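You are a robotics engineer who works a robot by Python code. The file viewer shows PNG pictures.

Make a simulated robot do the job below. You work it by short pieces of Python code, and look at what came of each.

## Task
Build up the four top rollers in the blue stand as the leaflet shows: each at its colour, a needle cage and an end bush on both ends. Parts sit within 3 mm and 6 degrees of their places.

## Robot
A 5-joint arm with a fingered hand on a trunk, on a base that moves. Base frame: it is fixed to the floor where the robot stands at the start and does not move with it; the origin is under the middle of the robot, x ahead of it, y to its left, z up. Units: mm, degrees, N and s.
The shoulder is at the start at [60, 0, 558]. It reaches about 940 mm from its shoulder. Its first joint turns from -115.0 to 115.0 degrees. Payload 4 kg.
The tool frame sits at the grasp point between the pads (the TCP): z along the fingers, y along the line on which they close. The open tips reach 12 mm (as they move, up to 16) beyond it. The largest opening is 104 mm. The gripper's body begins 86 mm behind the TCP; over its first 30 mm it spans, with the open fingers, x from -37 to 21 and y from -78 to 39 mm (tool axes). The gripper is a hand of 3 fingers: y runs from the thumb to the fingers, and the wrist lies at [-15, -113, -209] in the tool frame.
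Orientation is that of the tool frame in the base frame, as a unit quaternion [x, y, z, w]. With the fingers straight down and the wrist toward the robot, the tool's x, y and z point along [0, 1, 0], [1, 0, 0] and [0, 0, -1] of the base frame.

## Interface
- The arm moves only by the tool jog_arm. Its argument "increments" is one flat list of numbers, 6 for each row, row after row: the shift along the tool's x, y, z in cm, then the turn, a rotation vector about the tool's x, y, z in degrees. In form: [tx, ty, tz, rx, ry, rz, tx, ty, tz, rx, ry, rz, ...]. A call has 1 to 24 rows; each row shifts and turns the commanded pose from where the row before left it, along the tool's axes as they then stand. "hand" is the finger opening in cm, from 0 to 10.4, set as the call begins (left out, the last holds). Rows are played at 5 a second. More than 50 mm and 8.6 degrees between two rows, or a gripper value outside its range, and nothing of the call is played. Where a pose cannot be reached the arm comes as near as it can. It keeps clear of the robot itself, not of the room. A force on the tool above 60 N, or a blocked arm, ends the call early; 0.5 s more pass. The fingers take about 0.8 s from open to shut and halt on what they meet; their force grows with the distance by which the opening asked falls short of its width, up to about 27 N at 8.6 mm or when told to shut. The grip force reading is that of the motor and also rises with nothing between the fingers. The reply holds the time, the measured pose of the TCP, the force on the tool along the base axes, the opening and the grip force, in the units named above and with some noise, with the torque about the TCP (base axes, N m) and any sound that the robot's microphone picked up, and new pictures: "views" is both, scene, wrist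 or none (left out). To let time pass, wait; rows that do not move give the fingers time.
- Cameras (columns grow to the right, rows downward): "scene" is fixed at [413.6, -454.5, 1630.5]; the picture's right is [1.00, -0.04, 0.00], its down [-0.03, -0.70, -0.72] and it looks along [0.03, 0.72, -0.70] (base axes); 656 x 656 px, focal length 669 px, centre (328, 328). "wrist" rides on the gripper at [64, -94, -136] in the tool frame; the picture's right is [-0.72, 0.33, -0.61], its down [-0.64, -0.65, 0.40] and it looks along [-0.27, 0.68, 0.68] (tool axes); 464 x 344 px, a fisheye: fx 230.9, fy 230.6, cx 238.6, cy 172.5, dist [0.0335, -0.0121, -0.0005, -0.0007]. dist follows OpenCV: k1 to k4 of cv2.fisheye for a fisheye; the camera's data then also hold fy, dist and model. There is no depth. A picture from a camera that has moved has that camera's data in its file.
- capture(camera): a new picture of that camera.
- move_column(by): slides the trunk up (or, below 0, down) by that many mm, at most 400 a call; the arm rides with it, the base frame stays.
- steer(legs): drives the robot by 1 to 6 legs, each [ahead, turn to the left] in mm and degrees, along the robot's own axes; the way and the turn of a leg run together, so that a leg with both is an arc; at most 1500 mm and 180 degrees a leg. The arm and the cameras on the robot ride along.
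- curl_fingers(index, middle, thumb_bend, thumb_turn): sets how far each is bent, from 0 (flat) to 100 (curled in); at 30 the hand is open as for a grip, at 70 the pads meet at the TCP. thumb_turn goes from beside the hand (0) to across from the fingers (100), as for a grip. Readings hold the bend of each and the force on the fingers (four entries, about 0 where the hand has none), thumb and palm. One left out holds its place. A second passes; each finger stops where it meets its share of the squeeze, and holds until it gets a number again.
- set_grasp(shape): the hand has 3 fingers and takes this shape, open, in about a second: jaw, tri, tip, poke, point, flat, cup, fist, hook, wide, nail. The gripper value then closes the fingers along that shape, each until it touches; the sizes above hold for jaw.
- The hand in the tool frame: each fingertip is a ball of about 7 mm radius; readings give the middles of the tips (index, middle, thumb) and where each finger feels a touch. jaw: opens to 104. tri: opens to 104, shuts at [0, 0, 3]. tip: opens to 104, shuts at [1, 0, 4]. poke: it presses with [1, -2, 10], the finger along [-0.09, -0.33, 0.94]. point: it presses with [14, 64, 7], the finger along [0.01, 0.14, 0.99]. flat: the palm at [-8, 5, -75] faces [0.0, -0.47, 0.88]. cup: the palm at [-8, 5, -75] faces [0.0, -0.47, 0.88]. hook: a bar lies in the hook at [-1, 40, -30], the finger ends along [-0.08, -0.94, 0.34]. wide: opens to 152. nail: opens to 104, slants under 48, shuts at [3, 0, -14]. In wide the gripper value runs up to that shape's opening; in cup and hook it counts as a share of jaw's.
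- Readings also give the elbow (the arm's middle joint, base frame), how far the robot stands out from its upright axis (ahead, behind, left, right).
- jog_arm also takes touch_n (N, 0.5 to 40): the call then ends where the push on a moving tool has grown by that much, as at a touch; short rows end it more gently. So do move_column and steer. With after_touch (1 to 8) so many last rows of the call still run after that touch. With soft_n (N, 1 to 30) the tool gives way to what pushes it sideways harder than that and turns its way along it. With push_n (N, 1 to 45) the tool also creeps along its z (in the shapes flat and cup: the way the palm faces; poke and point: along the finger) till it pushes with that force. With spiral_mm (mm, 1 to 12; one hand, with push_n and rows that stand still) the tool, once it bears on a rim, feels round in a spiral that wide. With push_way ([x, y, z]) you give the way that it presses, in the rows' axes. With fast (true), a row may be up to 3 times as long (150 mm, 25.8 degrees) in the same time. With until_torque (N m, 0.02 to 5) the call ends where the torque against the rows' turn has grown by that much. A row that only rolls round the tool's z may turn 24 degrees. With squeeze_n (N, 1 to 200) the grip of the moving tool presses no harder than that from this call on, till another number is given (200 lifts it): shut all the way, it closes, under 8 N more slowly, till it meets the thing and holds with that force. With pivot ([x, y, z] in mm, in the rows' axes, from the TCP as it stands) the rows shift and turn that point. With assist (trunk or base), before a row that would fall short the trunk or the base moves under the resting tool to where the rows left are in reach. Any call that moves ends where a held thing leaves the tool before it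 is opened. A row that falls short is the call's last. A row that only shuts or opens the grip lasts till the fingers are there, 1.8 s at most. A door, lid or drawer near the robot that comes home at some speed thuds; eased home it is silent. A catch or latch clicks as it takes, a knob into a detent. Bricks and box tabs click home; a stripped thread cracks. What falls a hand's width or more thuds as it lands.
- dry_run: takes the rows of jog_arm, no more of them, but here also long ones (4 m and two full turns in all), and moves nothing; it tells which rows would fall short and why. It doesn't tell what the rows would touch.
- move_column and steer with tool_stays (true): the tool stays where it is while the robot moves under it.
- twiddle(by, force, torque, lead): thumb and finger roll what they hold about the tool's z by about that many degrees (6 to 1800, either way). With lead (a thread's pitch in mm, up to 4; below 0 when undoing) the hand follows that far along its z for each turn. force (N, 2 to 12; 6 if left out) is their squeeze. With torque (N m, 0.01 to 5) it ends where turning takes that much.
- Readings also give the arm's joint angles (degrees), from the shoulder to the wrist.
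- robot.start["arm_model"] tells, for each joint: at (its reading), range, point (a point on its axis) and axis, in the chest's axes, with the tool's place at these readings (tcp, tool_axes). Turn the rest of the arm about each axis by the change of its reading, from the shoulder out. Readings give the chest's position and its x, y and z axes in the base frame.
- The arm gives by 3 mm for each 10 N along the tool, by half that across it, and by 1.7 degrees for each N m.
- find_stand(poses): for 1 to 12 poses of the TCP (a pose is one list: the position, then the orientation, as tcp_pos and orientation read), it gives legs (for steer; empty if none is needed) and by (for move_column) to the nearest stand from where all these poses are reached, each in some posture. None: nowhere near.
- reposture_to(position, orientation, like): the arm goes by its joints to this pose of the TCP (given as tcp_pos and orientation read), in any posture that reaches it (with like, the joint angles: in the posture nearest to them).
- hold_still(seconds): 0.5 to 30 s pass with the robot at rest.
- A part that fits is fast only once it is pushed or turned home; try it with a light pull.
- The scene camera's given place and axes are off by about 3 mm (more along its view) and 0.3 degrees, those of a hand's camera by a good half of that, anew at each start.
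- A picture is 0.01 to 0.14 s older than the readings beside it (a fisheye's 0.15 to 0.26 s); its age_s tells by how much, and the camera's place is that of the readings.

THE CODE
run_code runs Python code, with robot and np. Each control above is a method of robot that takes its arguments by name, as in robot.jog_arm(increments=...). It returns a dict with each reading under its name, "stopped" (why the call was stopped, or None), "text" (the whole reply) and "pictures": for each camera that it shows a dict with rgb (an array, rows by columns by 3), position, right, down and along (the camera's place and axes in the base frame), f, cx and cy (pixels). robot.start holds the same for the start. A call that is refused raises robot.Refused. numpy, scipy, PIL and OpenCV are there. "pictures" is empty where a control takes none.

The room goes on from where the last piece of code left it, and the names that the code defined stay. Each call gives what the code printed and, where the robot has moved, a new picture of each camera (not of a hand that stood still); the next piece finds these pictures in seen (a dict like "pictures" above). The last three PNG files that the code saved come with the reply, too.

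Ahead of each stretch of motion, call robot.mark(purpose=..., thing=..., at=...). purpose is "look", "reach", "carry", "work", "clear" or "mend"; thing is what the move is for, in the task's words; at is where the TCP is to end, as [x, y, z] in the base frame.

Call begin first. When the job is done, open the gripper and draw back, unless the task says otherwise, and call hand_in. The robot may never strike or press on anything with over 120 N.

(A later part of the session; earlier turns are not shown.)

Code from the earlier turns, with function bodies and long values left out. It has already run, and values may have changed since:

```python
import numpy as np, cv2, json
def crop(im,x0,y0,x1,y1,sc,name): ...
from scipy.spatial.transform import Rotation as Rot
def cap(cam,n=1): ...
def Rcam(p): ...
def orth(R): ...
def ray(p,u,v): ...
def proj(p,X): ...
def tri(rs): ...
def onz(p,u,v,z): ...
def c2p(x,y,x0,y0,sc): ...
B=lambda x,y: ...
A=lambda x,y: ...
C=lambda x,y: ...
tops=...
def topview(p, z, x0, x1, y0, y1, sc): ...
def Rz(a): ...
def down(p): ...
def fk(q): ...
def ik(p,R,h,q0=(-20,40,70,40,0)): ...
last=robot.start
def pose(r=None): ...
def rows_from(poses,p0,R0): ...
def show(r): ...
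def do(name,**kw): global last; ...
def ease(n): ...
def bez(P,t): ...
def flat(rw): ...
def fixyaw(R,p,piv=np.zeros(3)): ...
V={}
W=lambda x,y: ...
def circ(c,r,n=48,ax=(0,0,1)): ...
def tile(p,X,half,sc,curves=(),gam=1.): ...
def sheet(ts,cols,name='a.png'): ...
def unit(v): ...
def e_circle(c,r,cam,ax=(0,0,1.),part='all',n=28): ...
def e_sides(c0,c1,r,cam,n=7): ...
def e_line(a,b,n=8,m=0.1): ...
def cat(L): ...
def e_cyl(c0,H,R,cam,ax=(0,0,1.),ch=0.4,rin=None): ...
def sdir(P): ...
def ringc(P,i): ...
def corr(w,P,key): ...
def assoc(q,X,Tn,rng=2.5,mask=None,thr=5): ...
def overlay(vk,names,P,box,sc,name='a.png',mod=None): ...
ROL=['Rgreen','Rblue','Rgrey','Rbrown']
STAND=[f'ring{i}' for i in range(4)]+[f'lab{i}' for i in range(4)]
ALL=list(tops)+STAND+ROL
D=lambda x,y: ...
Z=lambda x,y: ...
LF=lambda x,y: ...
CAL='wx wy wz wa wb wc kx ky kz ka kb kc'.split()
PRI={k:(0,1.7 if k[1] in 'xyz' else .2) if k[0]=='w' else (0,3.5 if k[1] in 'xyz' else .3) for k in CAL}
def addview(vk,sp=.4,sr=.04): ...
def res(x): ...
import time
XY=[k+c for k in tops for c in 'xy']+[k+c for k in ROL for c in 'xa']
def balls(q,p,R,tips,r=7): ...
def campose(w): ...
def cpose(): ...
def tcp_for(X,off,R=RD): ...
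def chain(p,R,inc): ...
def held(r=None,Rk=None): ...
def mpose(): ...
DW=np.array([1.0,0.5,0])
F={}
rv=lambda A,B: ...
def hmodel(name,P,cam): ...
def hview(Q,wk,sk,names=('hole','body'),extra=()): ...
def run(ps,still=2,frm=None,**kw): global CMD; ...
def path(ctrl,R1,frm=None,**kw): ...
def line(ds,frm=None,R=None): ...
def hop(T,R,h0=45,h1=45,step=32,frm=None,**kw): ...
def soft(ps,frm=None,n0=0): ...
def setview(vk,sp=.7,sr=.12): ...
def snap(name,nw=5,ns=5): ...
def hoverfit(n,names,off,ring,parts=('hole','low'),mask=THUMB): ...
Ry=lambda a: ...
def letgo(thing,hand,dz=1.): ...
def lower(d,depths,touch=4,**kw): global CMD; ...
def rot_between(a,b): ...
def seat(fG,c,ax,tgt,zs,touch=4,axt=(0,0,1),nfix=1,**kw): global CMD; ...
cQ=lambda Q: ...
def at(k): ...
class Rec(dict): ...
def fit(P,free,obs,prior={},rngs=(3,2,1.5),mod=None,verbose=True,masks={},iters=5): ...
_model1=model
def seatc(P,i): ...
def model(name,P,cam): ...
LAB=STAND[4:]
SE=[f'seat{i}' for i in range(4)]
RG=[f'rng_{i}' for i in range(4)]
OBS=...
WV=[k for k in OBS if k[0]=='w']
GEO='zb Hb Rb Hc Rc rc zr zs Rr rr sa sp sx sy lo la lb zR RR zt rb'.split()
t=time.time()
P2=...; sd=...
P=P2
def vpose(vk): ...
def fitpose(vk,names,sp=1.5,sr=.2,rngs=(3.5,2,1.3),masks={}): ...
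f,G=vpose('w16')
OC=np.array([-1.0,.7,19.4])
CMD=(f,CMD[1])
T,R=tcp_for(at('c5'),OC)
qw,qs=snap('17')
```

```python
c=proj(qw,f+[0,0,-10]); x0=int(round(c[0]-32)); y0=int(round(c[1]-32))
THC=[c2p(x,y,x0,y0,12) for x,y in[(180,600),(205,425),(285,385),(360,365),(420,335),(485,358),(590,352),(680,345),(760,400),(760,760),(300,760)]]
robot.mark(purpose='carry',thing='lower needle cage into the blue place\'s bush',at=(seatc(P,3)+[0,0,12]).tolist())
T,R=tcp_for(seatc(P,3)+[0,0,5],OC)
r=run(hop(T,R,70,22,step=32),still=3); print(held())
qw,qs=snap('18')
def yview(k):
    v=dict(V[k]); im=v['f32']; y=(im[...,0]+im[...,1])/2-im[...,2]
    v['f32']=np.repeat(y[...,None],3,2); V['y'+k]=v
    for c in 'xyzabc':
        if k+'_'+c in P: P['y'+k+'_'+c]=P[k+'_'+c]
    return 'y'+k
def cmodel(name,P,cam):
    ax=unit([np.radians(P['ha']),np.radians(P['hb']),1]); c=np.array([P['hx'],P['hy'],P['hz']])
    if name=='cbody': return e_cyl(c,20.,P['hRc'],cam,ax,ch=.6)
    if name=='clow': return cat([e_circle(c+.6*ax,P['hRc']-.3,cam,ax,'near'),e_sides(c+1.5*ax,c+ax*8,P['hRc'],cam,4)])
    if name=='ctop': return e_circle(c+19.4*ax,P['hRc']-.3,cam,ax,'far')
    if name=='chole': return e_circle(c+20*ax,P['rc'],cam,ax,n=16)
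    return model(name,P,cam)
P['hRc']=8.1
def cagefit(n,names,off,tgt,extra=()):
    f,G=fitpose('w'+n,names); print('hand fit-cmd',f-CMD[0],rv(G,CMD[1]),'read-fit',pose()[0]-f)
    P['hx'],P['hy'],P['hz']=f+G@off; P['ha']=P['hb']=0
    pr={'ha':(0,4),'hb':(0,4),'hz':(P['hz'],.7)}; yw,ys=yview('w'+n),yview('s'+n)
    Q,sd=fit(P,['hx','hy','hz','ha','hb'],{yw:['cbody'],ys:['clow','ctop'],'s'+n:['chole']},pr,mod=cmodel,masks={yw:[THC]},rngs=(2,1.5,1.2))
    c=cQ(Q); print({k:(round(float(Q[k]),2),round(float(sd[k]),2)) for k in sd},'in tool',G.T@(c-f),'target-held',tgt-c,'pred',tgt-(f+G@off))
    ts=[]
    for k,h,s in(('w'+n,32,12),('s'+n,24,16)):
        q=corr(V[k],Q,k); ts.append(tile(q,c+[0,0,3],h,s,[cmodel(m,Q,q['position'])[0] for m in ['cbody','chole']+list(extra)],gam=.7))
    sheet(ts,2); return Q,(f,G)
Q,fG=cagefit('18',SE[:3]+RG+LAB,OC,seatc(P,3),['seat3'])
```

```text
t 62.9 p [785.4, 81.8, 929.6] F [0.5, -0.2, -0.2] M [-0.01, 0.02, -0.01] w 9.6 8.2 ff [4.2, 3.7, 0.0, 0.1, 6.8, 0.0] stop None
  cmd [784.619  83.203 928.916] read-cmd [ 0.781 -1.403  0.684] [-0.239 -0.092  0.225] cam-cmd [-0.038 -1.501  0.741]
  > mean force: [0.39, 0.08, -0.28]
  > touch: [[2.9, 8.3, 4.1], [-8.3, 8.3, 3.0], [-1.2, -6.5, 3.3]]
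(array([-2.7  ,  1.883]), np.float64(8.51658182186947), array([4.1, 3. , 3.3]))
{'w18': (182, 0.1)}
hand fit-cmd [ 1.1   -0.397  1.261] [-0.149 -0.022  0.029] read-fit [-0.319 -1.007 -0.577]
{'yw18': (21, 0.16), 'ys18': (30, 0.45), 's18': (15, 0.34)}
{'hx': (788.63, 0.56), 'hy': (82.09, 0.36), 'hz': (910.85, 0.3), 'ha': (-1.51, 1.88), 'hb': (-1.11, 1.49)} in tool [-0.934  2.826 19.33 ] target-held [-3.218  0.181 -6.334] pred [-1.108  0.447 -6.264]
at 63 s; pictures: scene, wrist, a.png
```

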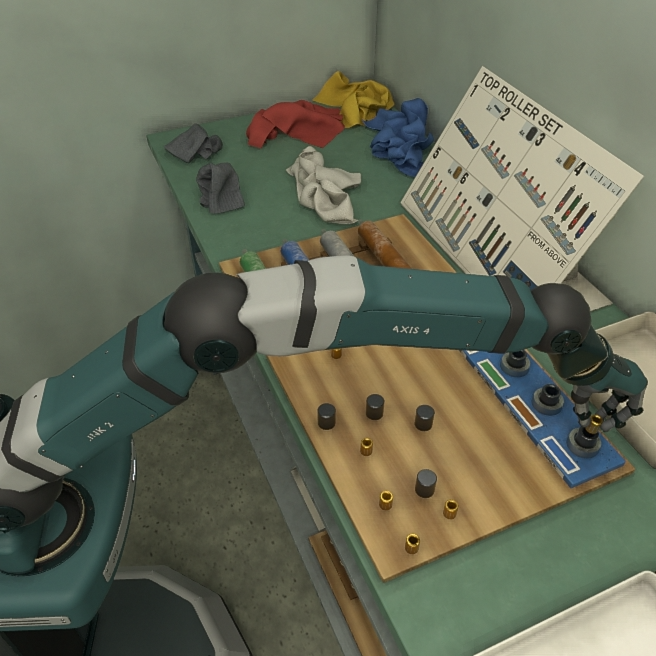

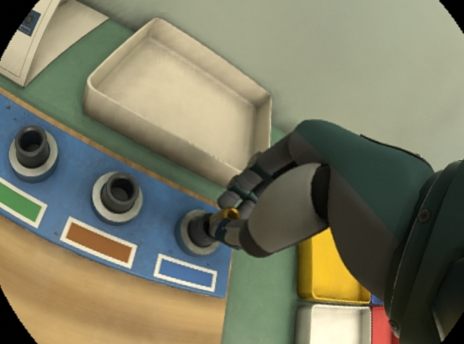

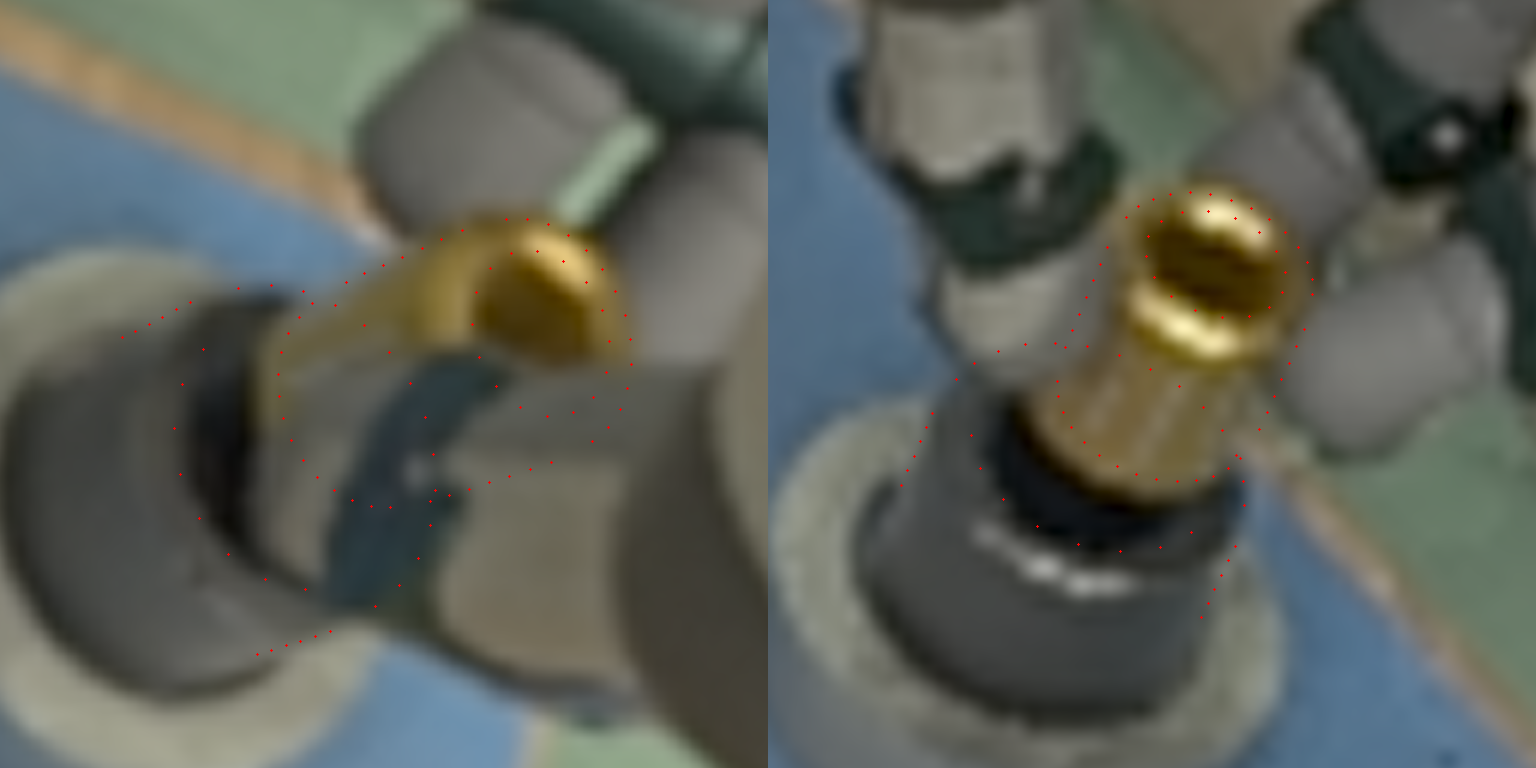

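```python
ts=[]
for vk,k,h in(('w16','c2',22),('w10','c3',22),('w16','c5',22),('w7','c1',22),('w7','c2',22),('S0','c5',11)):
    q=corr(V[vk],P,vk); Qx={**P,'hx':P[k+'x'],'hy':P[k+'y'],'hz':P['zb'],'ha':0,'hb':0}
    ts.append(tile(q,at(k)+[0,0,10],h,264/h,[cmodel('cbody',Qx,q['position'])[0],circ(at(k)+[0,0,20],8.1,20)],gam=.8))
sheet(ts,3)
```

```text
at 63 s; pictures: a.png
```

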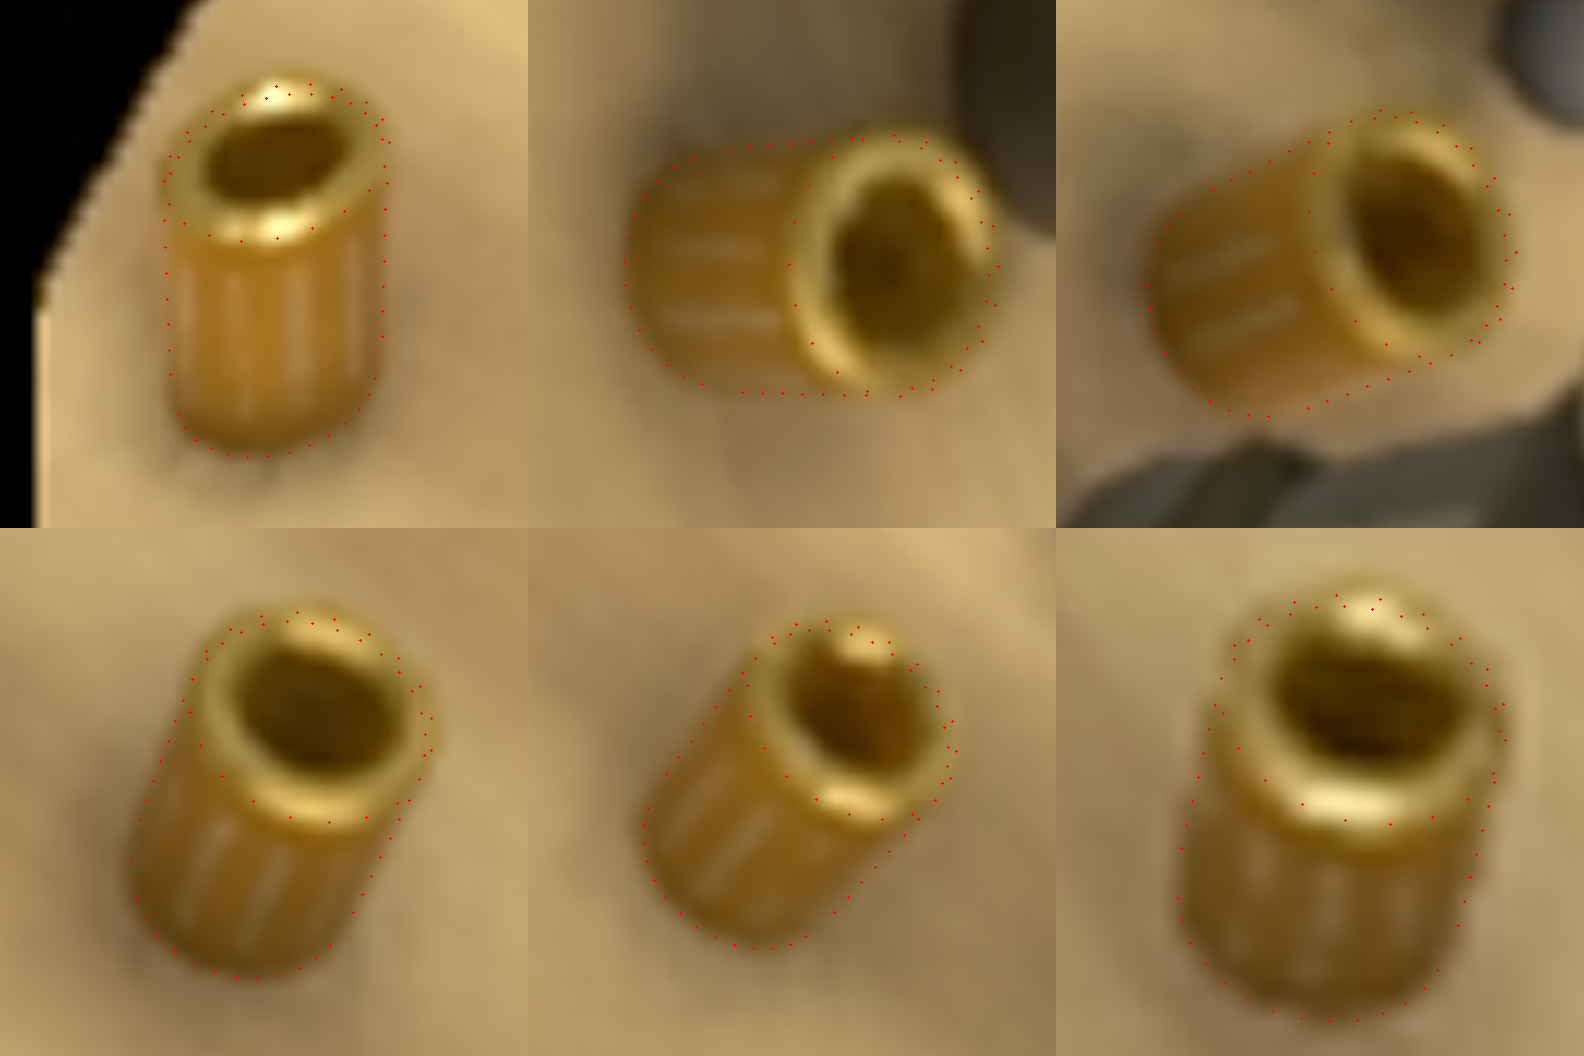

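```python
HC=21.3
def cmodel(name,P,cam):
    ax=unit([np.radians(P['ha']),np.radians(P['hb']),1]); c=np.array([P['hx'],P['hy'],P['hz']])
    if name=='cbody': return cat([e_circle(c+(HC-.8)*ax,P['hRc']-.3,cam,ax,'far',24),e_circle(c+.8*ax,P['hRc']-.3,cam,ax,'near',40),e_sides(c+1.5*ax,c+(HC-2)*ax,P['hRc'],cam,10)])
    if name=='chole': return e_circle(c+(HC-1)*ax,P['rc'],cam,ax,n=16)
    return model(name,P,cam)
def tipmask(q,f,G,idx=(2,),r=8.5):
    tips=np.array(last['fingertips'])+DW; out=[]
    for i in idx:
        c=f+G@tips[i]; c2=c+G@([0,-6,-16] if i==2 else [0,9,-12])
        out.append(cv2.convexHull(np.float32(np.r_[proj(q,circ(c,r,20,c-q['position'])),proj(q,circ(c2,r+1,20,c-q['position']))]))[:,0])
    return out
def cagefit(n,names,off,tgt,extra=(),refit=True):
    f,G=fitpose('w'+n,names) if refit else vpose('w'+n); print('hand fit-cmd',f-CMD[0],rv(G,CMD[1]),'read-fit',pose()[0]-f)
    P['hx'],P['hy'],P['hz']=f+G@off; P['ha']=P['hb']=0
    pr={'ha':(0,4),'hb':(0,4),'hz':(P['hz'],.7)}; yw=yview('w'+n); qs=corr(V['s'+n],P,None)
    Q,sd=fit(P,['hx','hy','hz','ha','hb'],{'w'+n:['cbody','chole'],'s'+n:['cbody','chole']},pr,mod=cmodel,masks={'w'+n:[THC],'s'+n:tipmask(qs,f,G,(2,1),8)},rngs=(1.8,1.3,1.))
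    c=cQ(Q); print({k:(round(float(Q[k]),2),round(float(sd[k]),2)) for k in sd},'in tool',G.T@(c-f),'target-held',tgt-c,'pred',tgt-(f+G@off))
    ts=[]
    for k,h,s in(('w'+n,32,12),('s'+n,24,16)):
        q=corr(V[k],Q,k); ts.append(tile(q,c+[0,0,3],h,s,[cmodel(m,Q,q['position'])[0] for m in ['cbody','chole']+list(extra)],gam=.7))
    sheet(ts,2); return Q,(f,G)
Q,fG=cagefit('18',SE[:3]+RG+LAB,np.array([-1.3,1.3,19.6]),seatc(P,3),['seat3'],refit=False)
```

```text
hand fit-cmd [ 1.1   -0.397  1.261] [-0.149 -0.022  0.029] read-fit [-0.319 -1.007 -0.577]
{'w18': (33, 0.43), 's18': (49, 0.25)}
{'hx': (786.52, 0.39), 'hy': (82.04, 0.26), 'hz': (909.59, 0.23), 'ha': (4.65, 1.35), 'hb': (-1.46, 0.98)} in tool [-0.787  0.724 20.584] target-held [-1.112  0.235 -5.079] pred [-1.733  0.69  -6.065]
at 63 s; pictures: a.png
```

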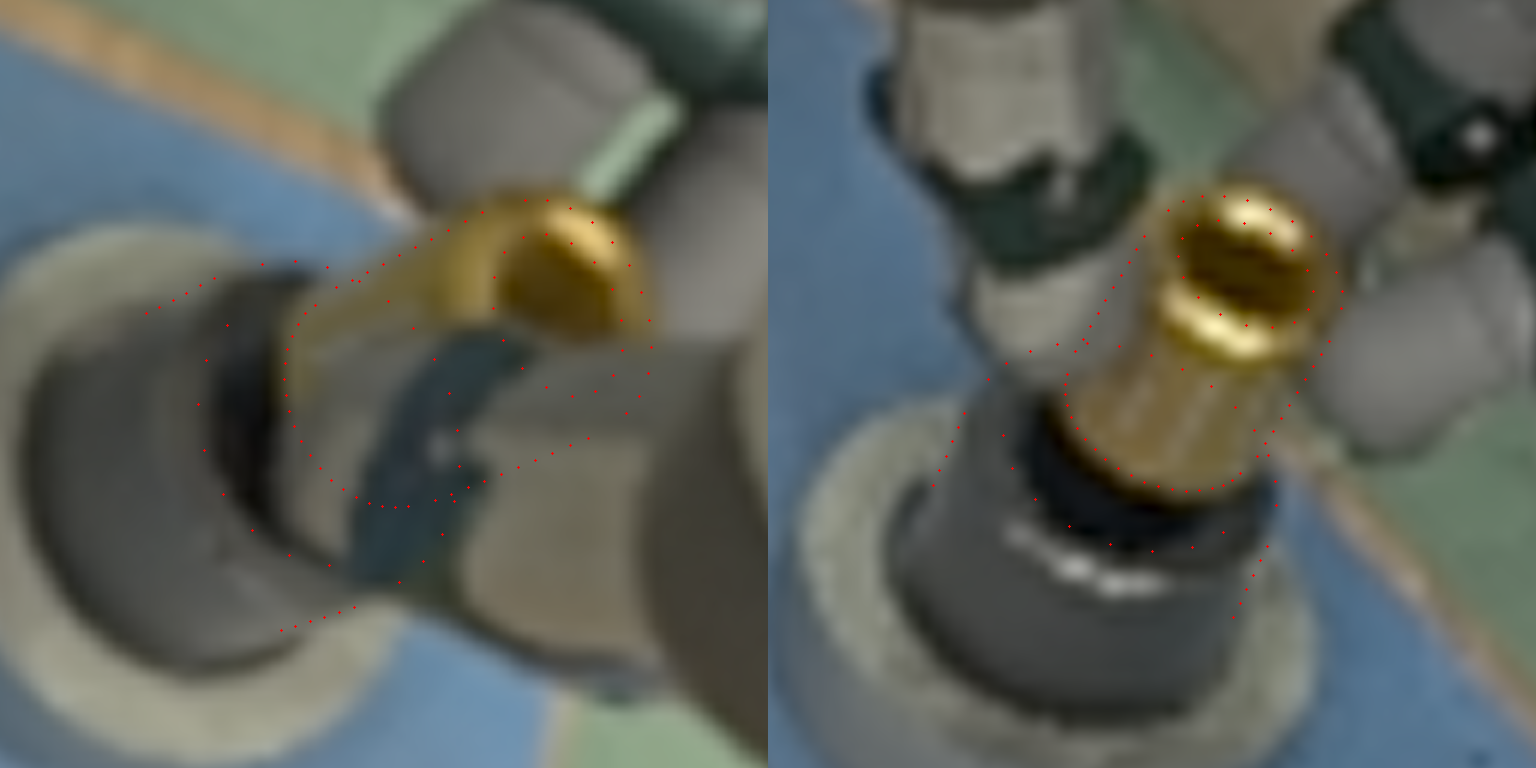

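```python
r=seat(fG,cQ(Q)+[-.2,0,0],[np.radians(4),np.radians(-1),1],seatc(P,3),(908.5,907,905,903,901,899,897.5,896.3),touch=2,nfix=2)
qw,qs=snap('19')
sheet([tile(qw,seatc(P,3),32,12,gam=.7),tile(qs,seatc(P,3),24,16,gam=.7)],2)
```

```text
t 65.0 p [782.7, 83.2, 916.6] F [0.8, -1.3, -0.4] M [-0.01, -0.03, 0.0] w 9.6 7.9 ff [3.5, 3.8, 0.0, 0.1, 6.7, 0.1] stop None
  cmd [783.34   83.331 916.774] read-cmd [-0.64  -0.131 -0.174] [-0.115  0.001  0.159] cam-cmd [-1.115  0.035 -1.224]
  > touch: [[3.6, 7.8, 4.0], [-8.1, 8.1, 4.1], [-0.7, -7.2, 2.2]]
  held point now at z 896.7
at 65 s; pictures: scene, wrist, a.png
```

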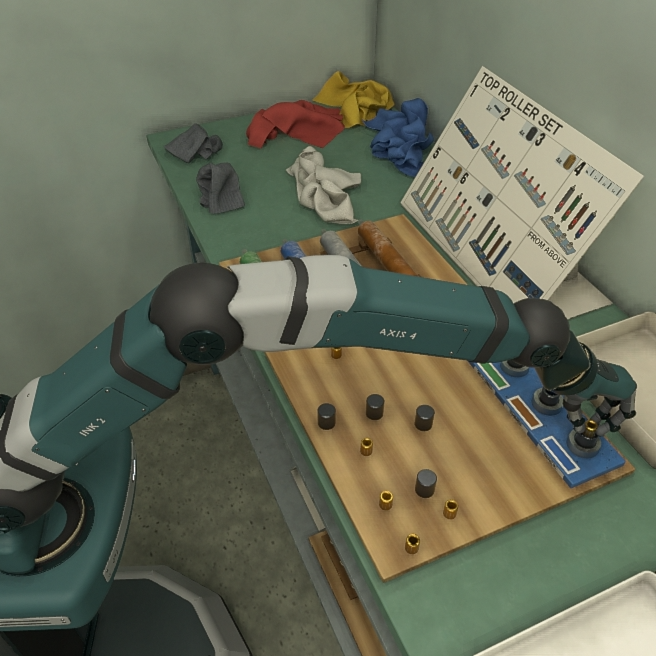

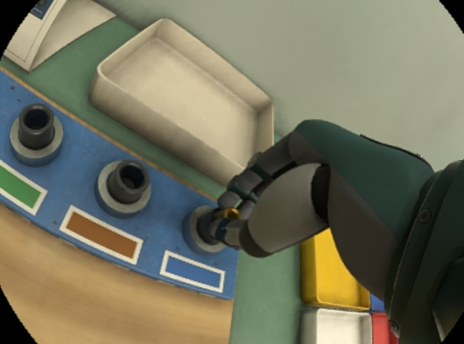

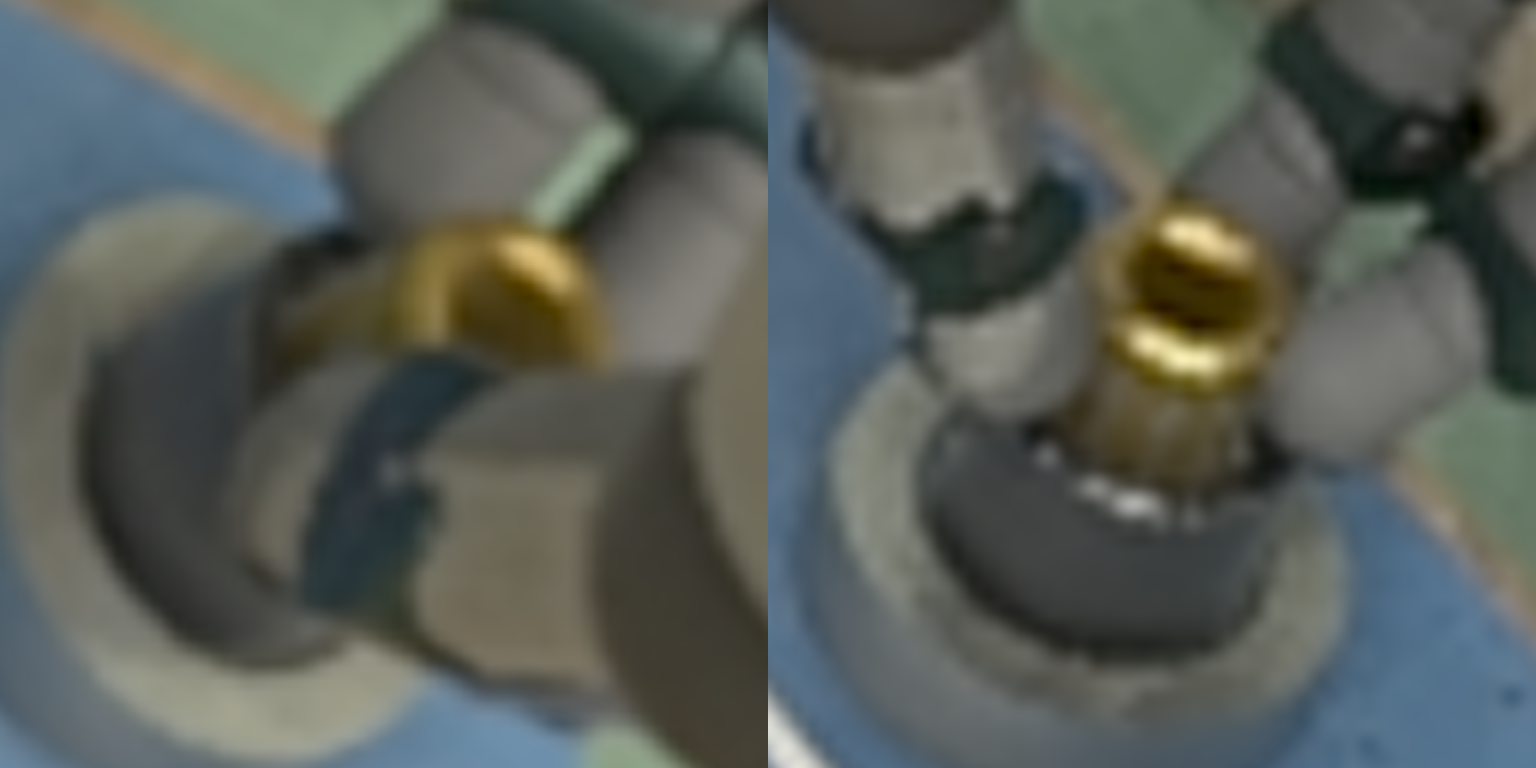

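```python
def letgo(thing,hand,dz=1.,still=2):
    robot.mark(purpose='clear',thing=thing,at=(CMD[0]+[0,0,dz]).tolist())
    return run(line([[0,0,dz*.5],[0,0,dz]]) if dz else [],still=still,hand=hand)
letgo('lower needle cage in the blue place',3.0,0,3)
qw,qs=snap('20')
sheet([tile(qw,seatc(P,3),32,12,gam=.7),tile(qs,seatc(P,3),24,16,gam=.7)],2)
```

```text
t 66.4 p [782.7, 83.4, 916.7] F [0.7, 0.3, 0.3] M [0.02, 0.02, 0.02] w 31.8 0.0 ff [0.0, 0.1, 0.0, 0.1, 0.0, 0.0] stop None
  cmd [783.34   83.331 916.774] read-cmd [-0.64   0.069 -0.074] [-0.115  0.001  0.159] cam-cmd [-1.08   0.258 -1.104]
  > mean force: [-0.27, -0.06, 0.16]
at 66 s; pictures: scene, wrist, a.png
```

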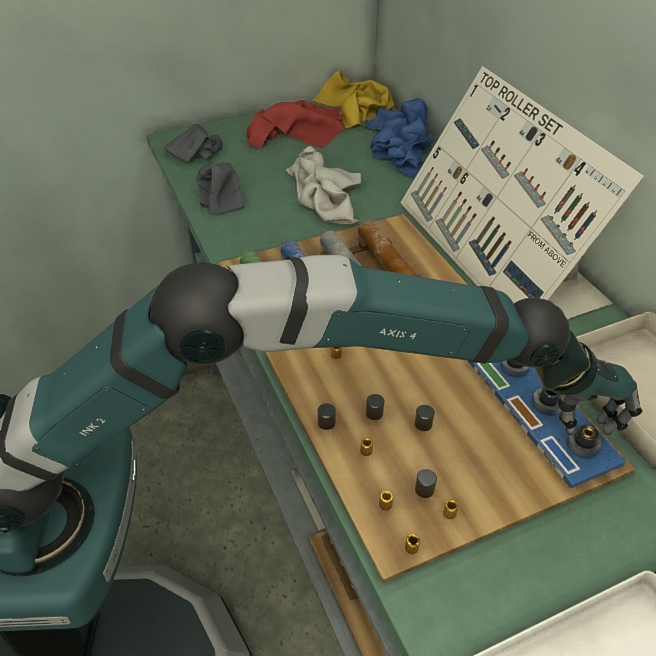

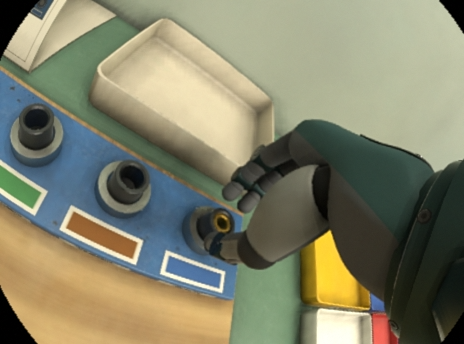

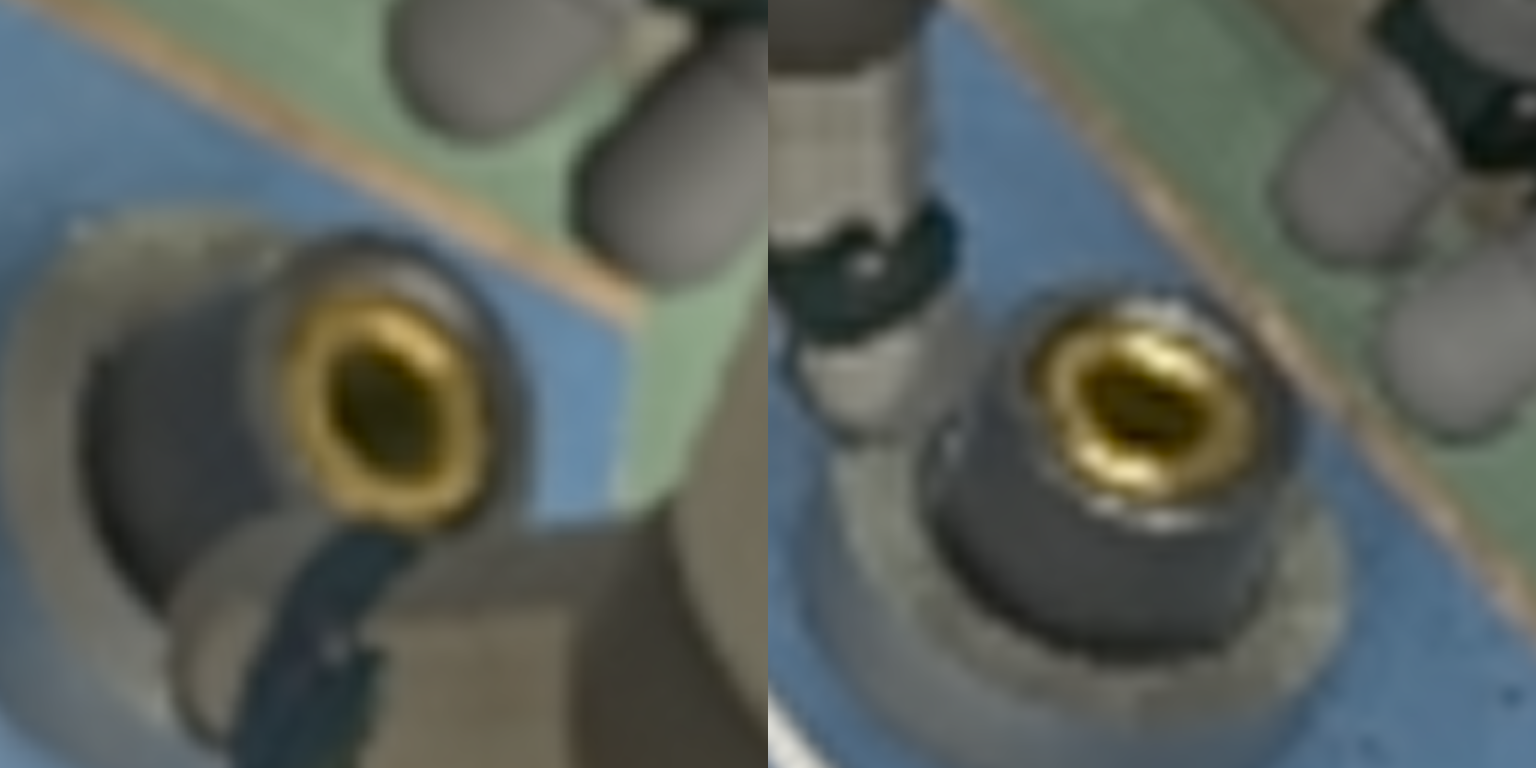

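```python
OC=np.array([-1.1,1.0,20.0])
def reach(k,off,thing,n,names,h0=35,h1=60,hand=None,step=38):
    global CMD
    T,R=tcp_for(at(k),off)
    robot.mark(purpose='reach',thing=thing,at=T.tolist())
    run(soft(hop(T,R,h0,h1,step=step)),still=3,**({'hand':hand} if hand else {}))
    qw,qs=snap(n); f,G=fitpose('w'+n,names); print('fit-cmd',f-CMD[0],rv(G,CMD[1]),'read-fit',pose()[0]-f,'part in tool',G.T@(at(k)-f))
    CMD=(f,CMD[1]); q=corr(V['w'+n],P,'w'+n)
    sheet([tile(q,f+[0,0,-10],40,9,[model(k,P,q['position'])[0]],gam=.7),tile(qs,f+[0,0,-5],30,12,[model(k,P,qs['position'])[0]],gam=.7)],2)
reach('c3',OC,'lower needle cage for the brown place','21',['c3','c1','c2','Rgreen','Rblue','Rgrey','Rbrown','bc1','bc2','bc3']+LAB)
```

```text
t 70.3 p [454.2, 277.8, 879.3] F [-0.1, -0.3, 0.0] M [-0.01, -0.01, -0.01] w 31.9 0.1 ff [0.1, 0.0, 0.0, 0.0, 0.0, 0.1] stop None
  cmd [453.436 276.307 882.46 ] read-cmd [ 0.764  1.493 -3.16 ] [-0.046  0.155  0.237] cam-cmd [ 0.096  1.225 -1.94 ]
  > mean force: [0.09, -0.28, 0.25]
{'w21': (228, 0.21)}
fit-cmd [ 0.342  2.529 -1.187] [-0.147  0.086 -0.114] read-fit [ 0.422 -1.037 -1.973] part in tool [-3.003 -0.618 18.818]
at 70 s; pictures: scene, wrist, a.png
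```

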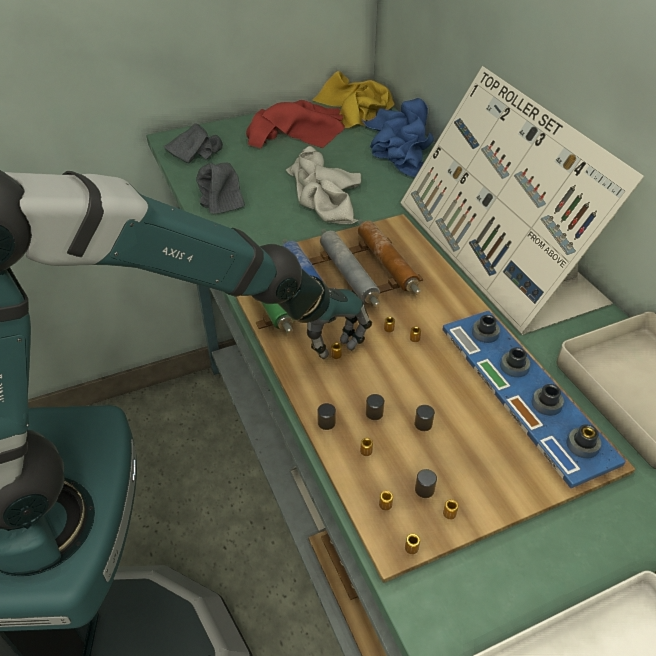

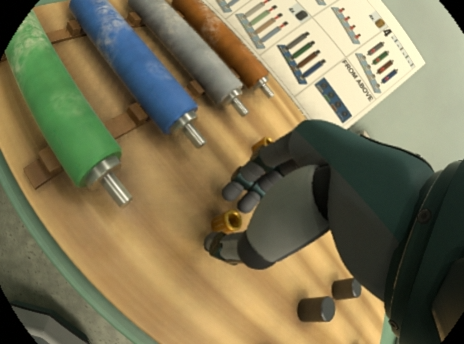

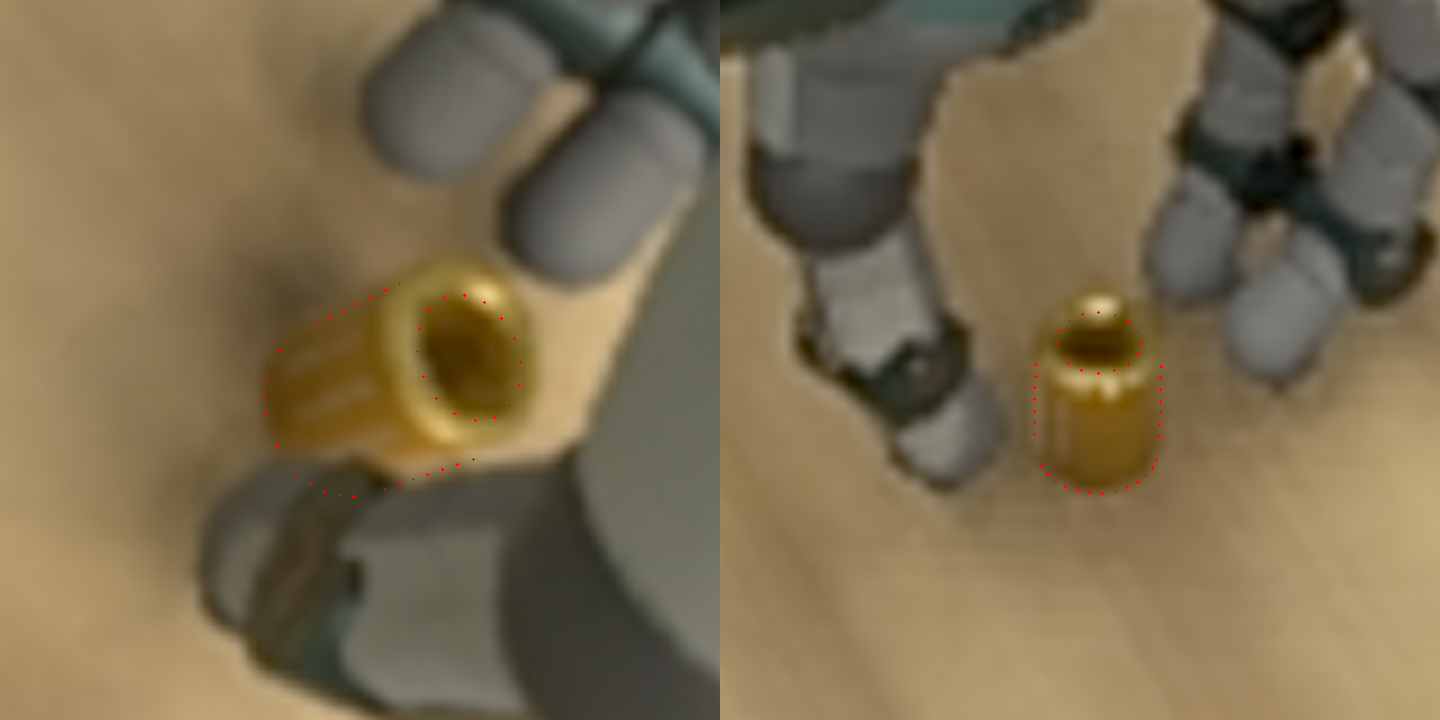

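```python
def grip(k,off,sq,pre):
    T,R=tcp_for(at(k),off)
    if np.linalg.norm((T-CMD[0])[:2])>1.0 or abs((T-CMD[0])[2])>1.2: run([(T,R)],still=1,hand=pre)
    run([],still=4,hand=0,squeeze_n=sq); print(held())
grip('c3',OC,8,2.4)
robot.mark(purpose='carry',thing='lower needle cage into the brown place\'s bush',at=(seatc(P,2)+[0,0,12]).tolist())
T,R=tcp_for(seatc(P,2)+[0,0,5],OC)
r=run(hop(T,R,80,30,step=38),still=3); print(held())
qw,qs=snap('22')
Q,fG=cagefit('22',['seat0','seat1','seat3']+RG+LAB,OC,seatc(P,2),['seat2'])
```

```text
t 71.2 p [453.0, 276.9, 880.6] F [-0.4, 0.2, -1.0] M [0.0, 0.0, -0.03] w 27.8 0.5 ff [0.0, 0.0, 0.0, 0.1, 0.0, 0.0] stop None
  cmd [453.436 276.307 882.46 ] read-cmd [-0.436  0.593 -1.86 ] [-0.101  0.054  0.081] cam-cmd [-1.195 -0.822 -0.383]
t 72.9 p [453.0, 277.0, 880.5] F [-0.1, -0.3, 0.5] M [0.02, -0.02, 0.0] w 9.5 6.2 ff [3.6, 3.1, 0.0, 0.0, 5.5, 0.0] stop None
  cmd [453.436 276.307 882.46 ] read-cmd [-0.436  0.693 -1.96 ] [-0.101  0.054  0.081] cam-cmd [-1.195 -0.82  -0.483]
  > mean force: [0.04, 0.05, 0.25]
  > touch: [[2.5, 7.0, 4.3], [-7.7, 9.1, 4.5], [-0.7, -5.9, 3.2]]
(array([-3.899,  1.74 ]), np.float64(8.283134333841268), array([4.3, 4.5, 3.2]))
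t 76.2 p [752.6, 153.5, 929.5] F [-0.9, -0.5, -0.3] M [0.03, 0.0, 0.01] w 9.5 7.8 ff [4.3, 4.4, 0.0, 0.0, 7.0, 0.0] stop None
  cmd [754.265 157.062 929.516] read-cmd [-1.665 -3.562 -0.016] [0.    0.    0.069] cam-cmd [-1.309 -3.733  0.607]
  > mean force: [0.32, 0.09, -0.3]
  > touch: [[2.0, 6.6, 4.2], [-7.9, 9.5, 3.9], [-0.9, -5.7, 3.0]]
(array([-4.806,  1.713]), np.float64(8.379147915069936), array([4.2, 3.9, 3. ]))
{'w22': (220, 0.08)}
hand fit-cmd [-1.431 -2.071  0.618] [-0.071  0.104 -0.198] read-fit [-0.233 -1.491 -0.634]
{'w22': (31, 0.32), 's22': (48, 0.18)}
{'hx': (755.17, 0.34), 'hy': (152.65, 0.22), 'hz': (910.27, 0.23), 'ha': (1.6, 1.44), 'hb': (2.24, 1.09)} in tool [-2.737  1.867 19.865] target-held [ 0.299  3.535 -5.752] pred [ 1.471  2.1   -5.617]
at 76 s; pictures: scene, wrist, a.png
```

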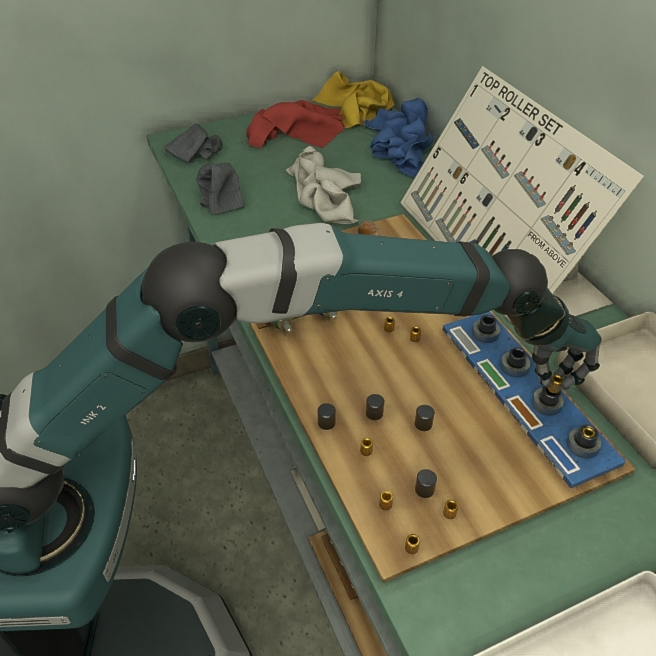

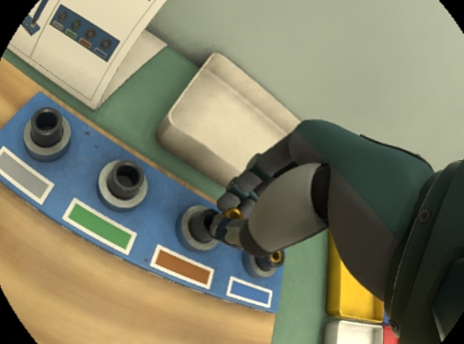

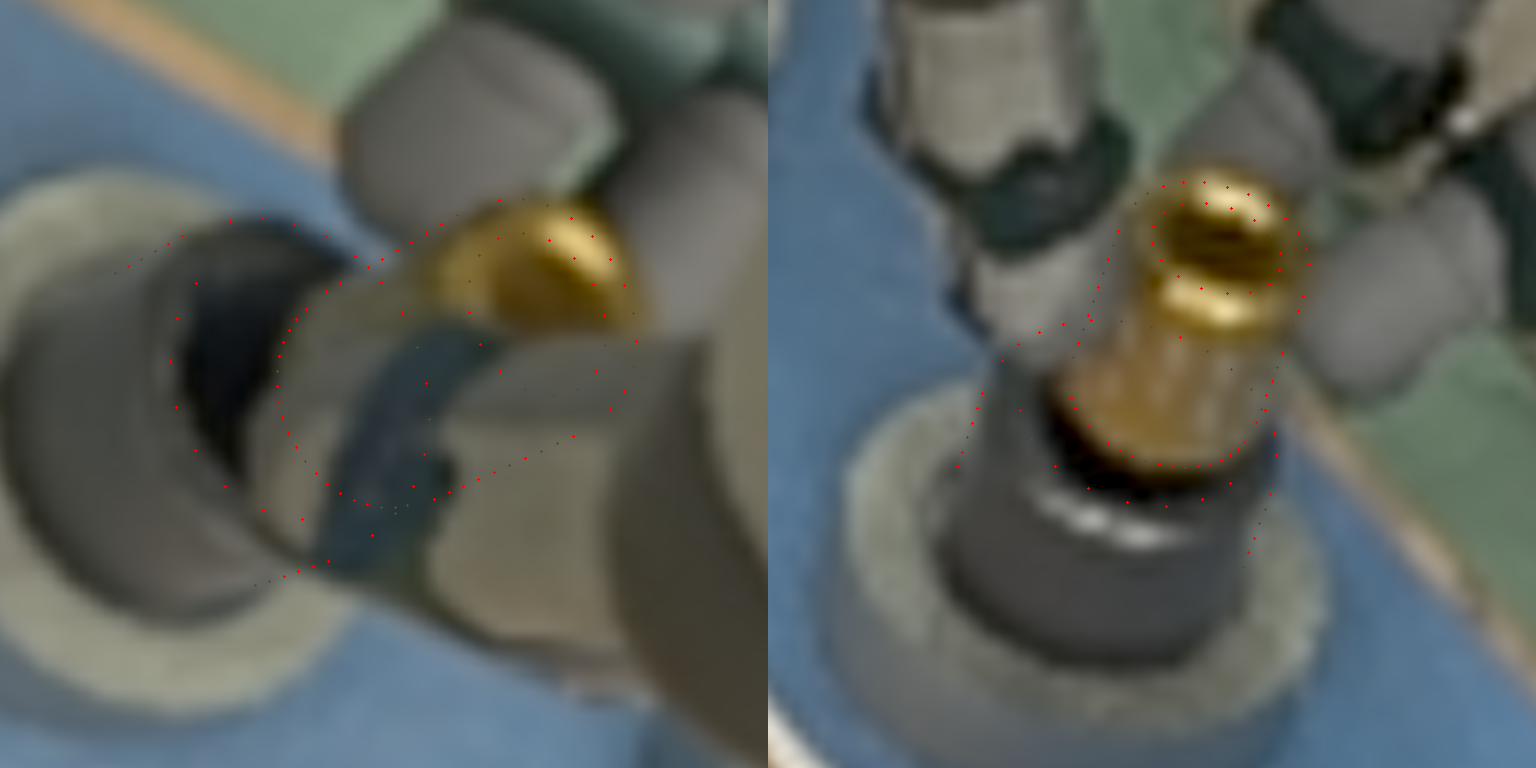

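```python
def axQ(Q,k=1.): return [np.radians(Q['ha'])*k,np.radians(Q['hb'])*k,1]
def nudge(fG,c,ax,tgt,z,axt=(0,0,1),still=3):
    f,G=fG; off=G.T@(np.asarray(c)-f); R1=rot_between(ax,axt)@G
    Rm=Rot.from_rotvec(Rot.from_matrix(R1@G.T).as_rotvec()*.6).as_matrix()@G; t=np.array([tgt[0],tgt[1],z])
    run([tcp_for(np.asarray(c)*.4+.6*t,off,Rm),tcp_for(t,off,R1)],still=still,frm=fG); return off
off=nudge(fG,cQ(Q),axQ(Q,.8),seatc(P,2),907.3)
qw,qs=snap('23')
Q,fG=cagefit('23',['seat0','seat1','seat3']+RG+LAB,off,seatc(P,2),['seat2'])
```

```text
t 77.3 p [753.5, 158.0, 925.5] F [0.1, -1.1, -1.1] M [-0.03, -0.01, 0.0] w 9.5 8.4 ff [4.3, 4.4, 0.1, 0.0, 7.0, 0.1] stop None
  cmd [752.738 157.985 927.172] read-cmd [ 0.762  0.015 -1.672] [-0.049  0.148 -0.016] cam-cmd [ 0.692 -0.68   0.015]
  > mean force: [0.21, 0.09, -0.06]
  > touch: [[2.0, 7.0, 4.1], [-7.7, 8.7, 4.3], [-1.0, -5.4, 3.0]]
{'w23': (220, 0.08)}
hand fit-cmd [ 0.402  0.665 -0.145] [ 0.023  0.063 -0.103] read-fit [ 0.36  -0.65  -1.527]
{'w23': (32, 0.44), 's23': (50, 0.23)}
{'hx': (755.72, 0.32), 'hy': (156.61, 0.28), 'hz': (906.96, 0.24), 'ha': (1.86, 1.32), 'hb': (0.49, 1.17)} in tool [-2.965  1.702 20.043] target-held [-0.256 -0.422 -2.447] pred [-0.376 -0.668 -2.636]
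at 77 s; pictures: scene, wrist, a.png
```

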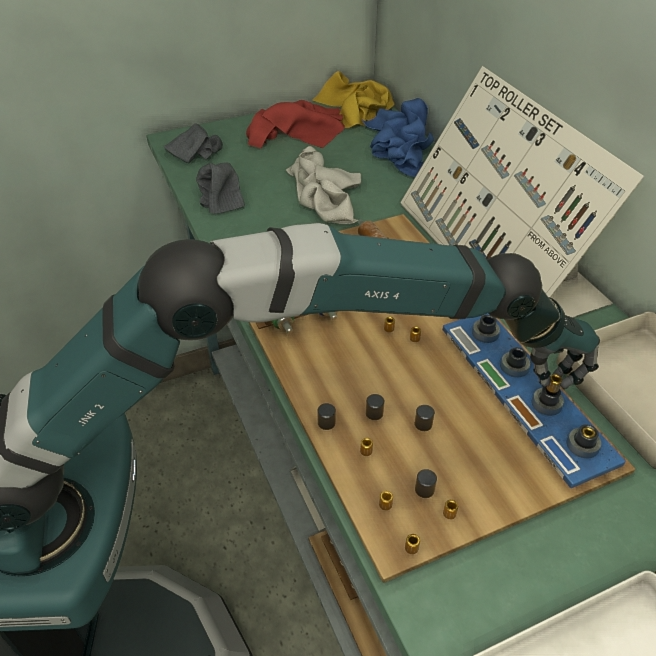

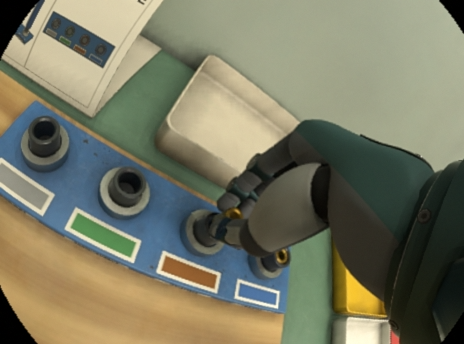

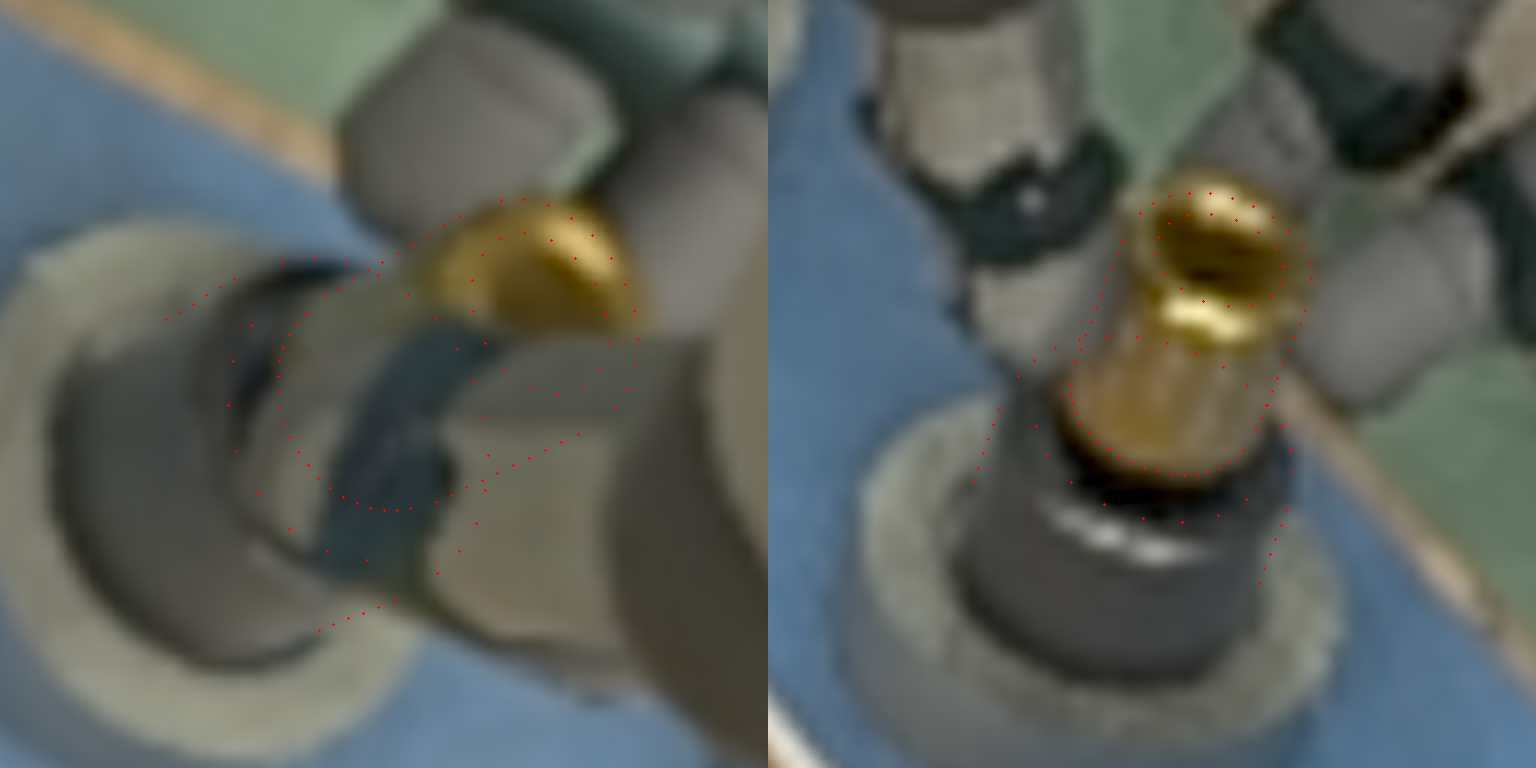

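```python
def feed(fG,Q,i,k=.6,dz=(905.5,903.5,901.5,899.5,898,896.6),nfix=1):
    r=seat(fG,cQ(Q),axQ(Q,k),seatc(P,i),dz,touch=2,nfix=nfix); return r['stopped'] is None and r['force'][2]<1.8
ok=feed(fG,Q,2); print(ok)
qw,qs=snap('24')
sheet([tile(qw,seatc(P,2),32,12,gam=.7),tile(qs,seatc(P,2),24,16,gam=.7)],2)
```

```text
t 78.8 p [754.0, 157.7, 915.9] F [0.8, -0.5, -1.2] M [-0.01, -0.03, 0.01] w 9.5 8.0 ff [4.2, 4.5, 0.1, 0.0, 6.8, 0.1] stop None
  cmd [752.494 158.125 916.621] read-cmd [ 1.506 -0.425 -0.721] [-0.264 -0.095  0.332] cam-cmd [-1.069 -1.182 -0.77 ]
  > touch: [[2.4, 7.0, 4.3], [-8.7, 8.7, 4.0], [-0.4, -4.9, 2.9]]
  held point now at z 897.4
True
at 79 s; pictures: scene, wrist, a.png
```

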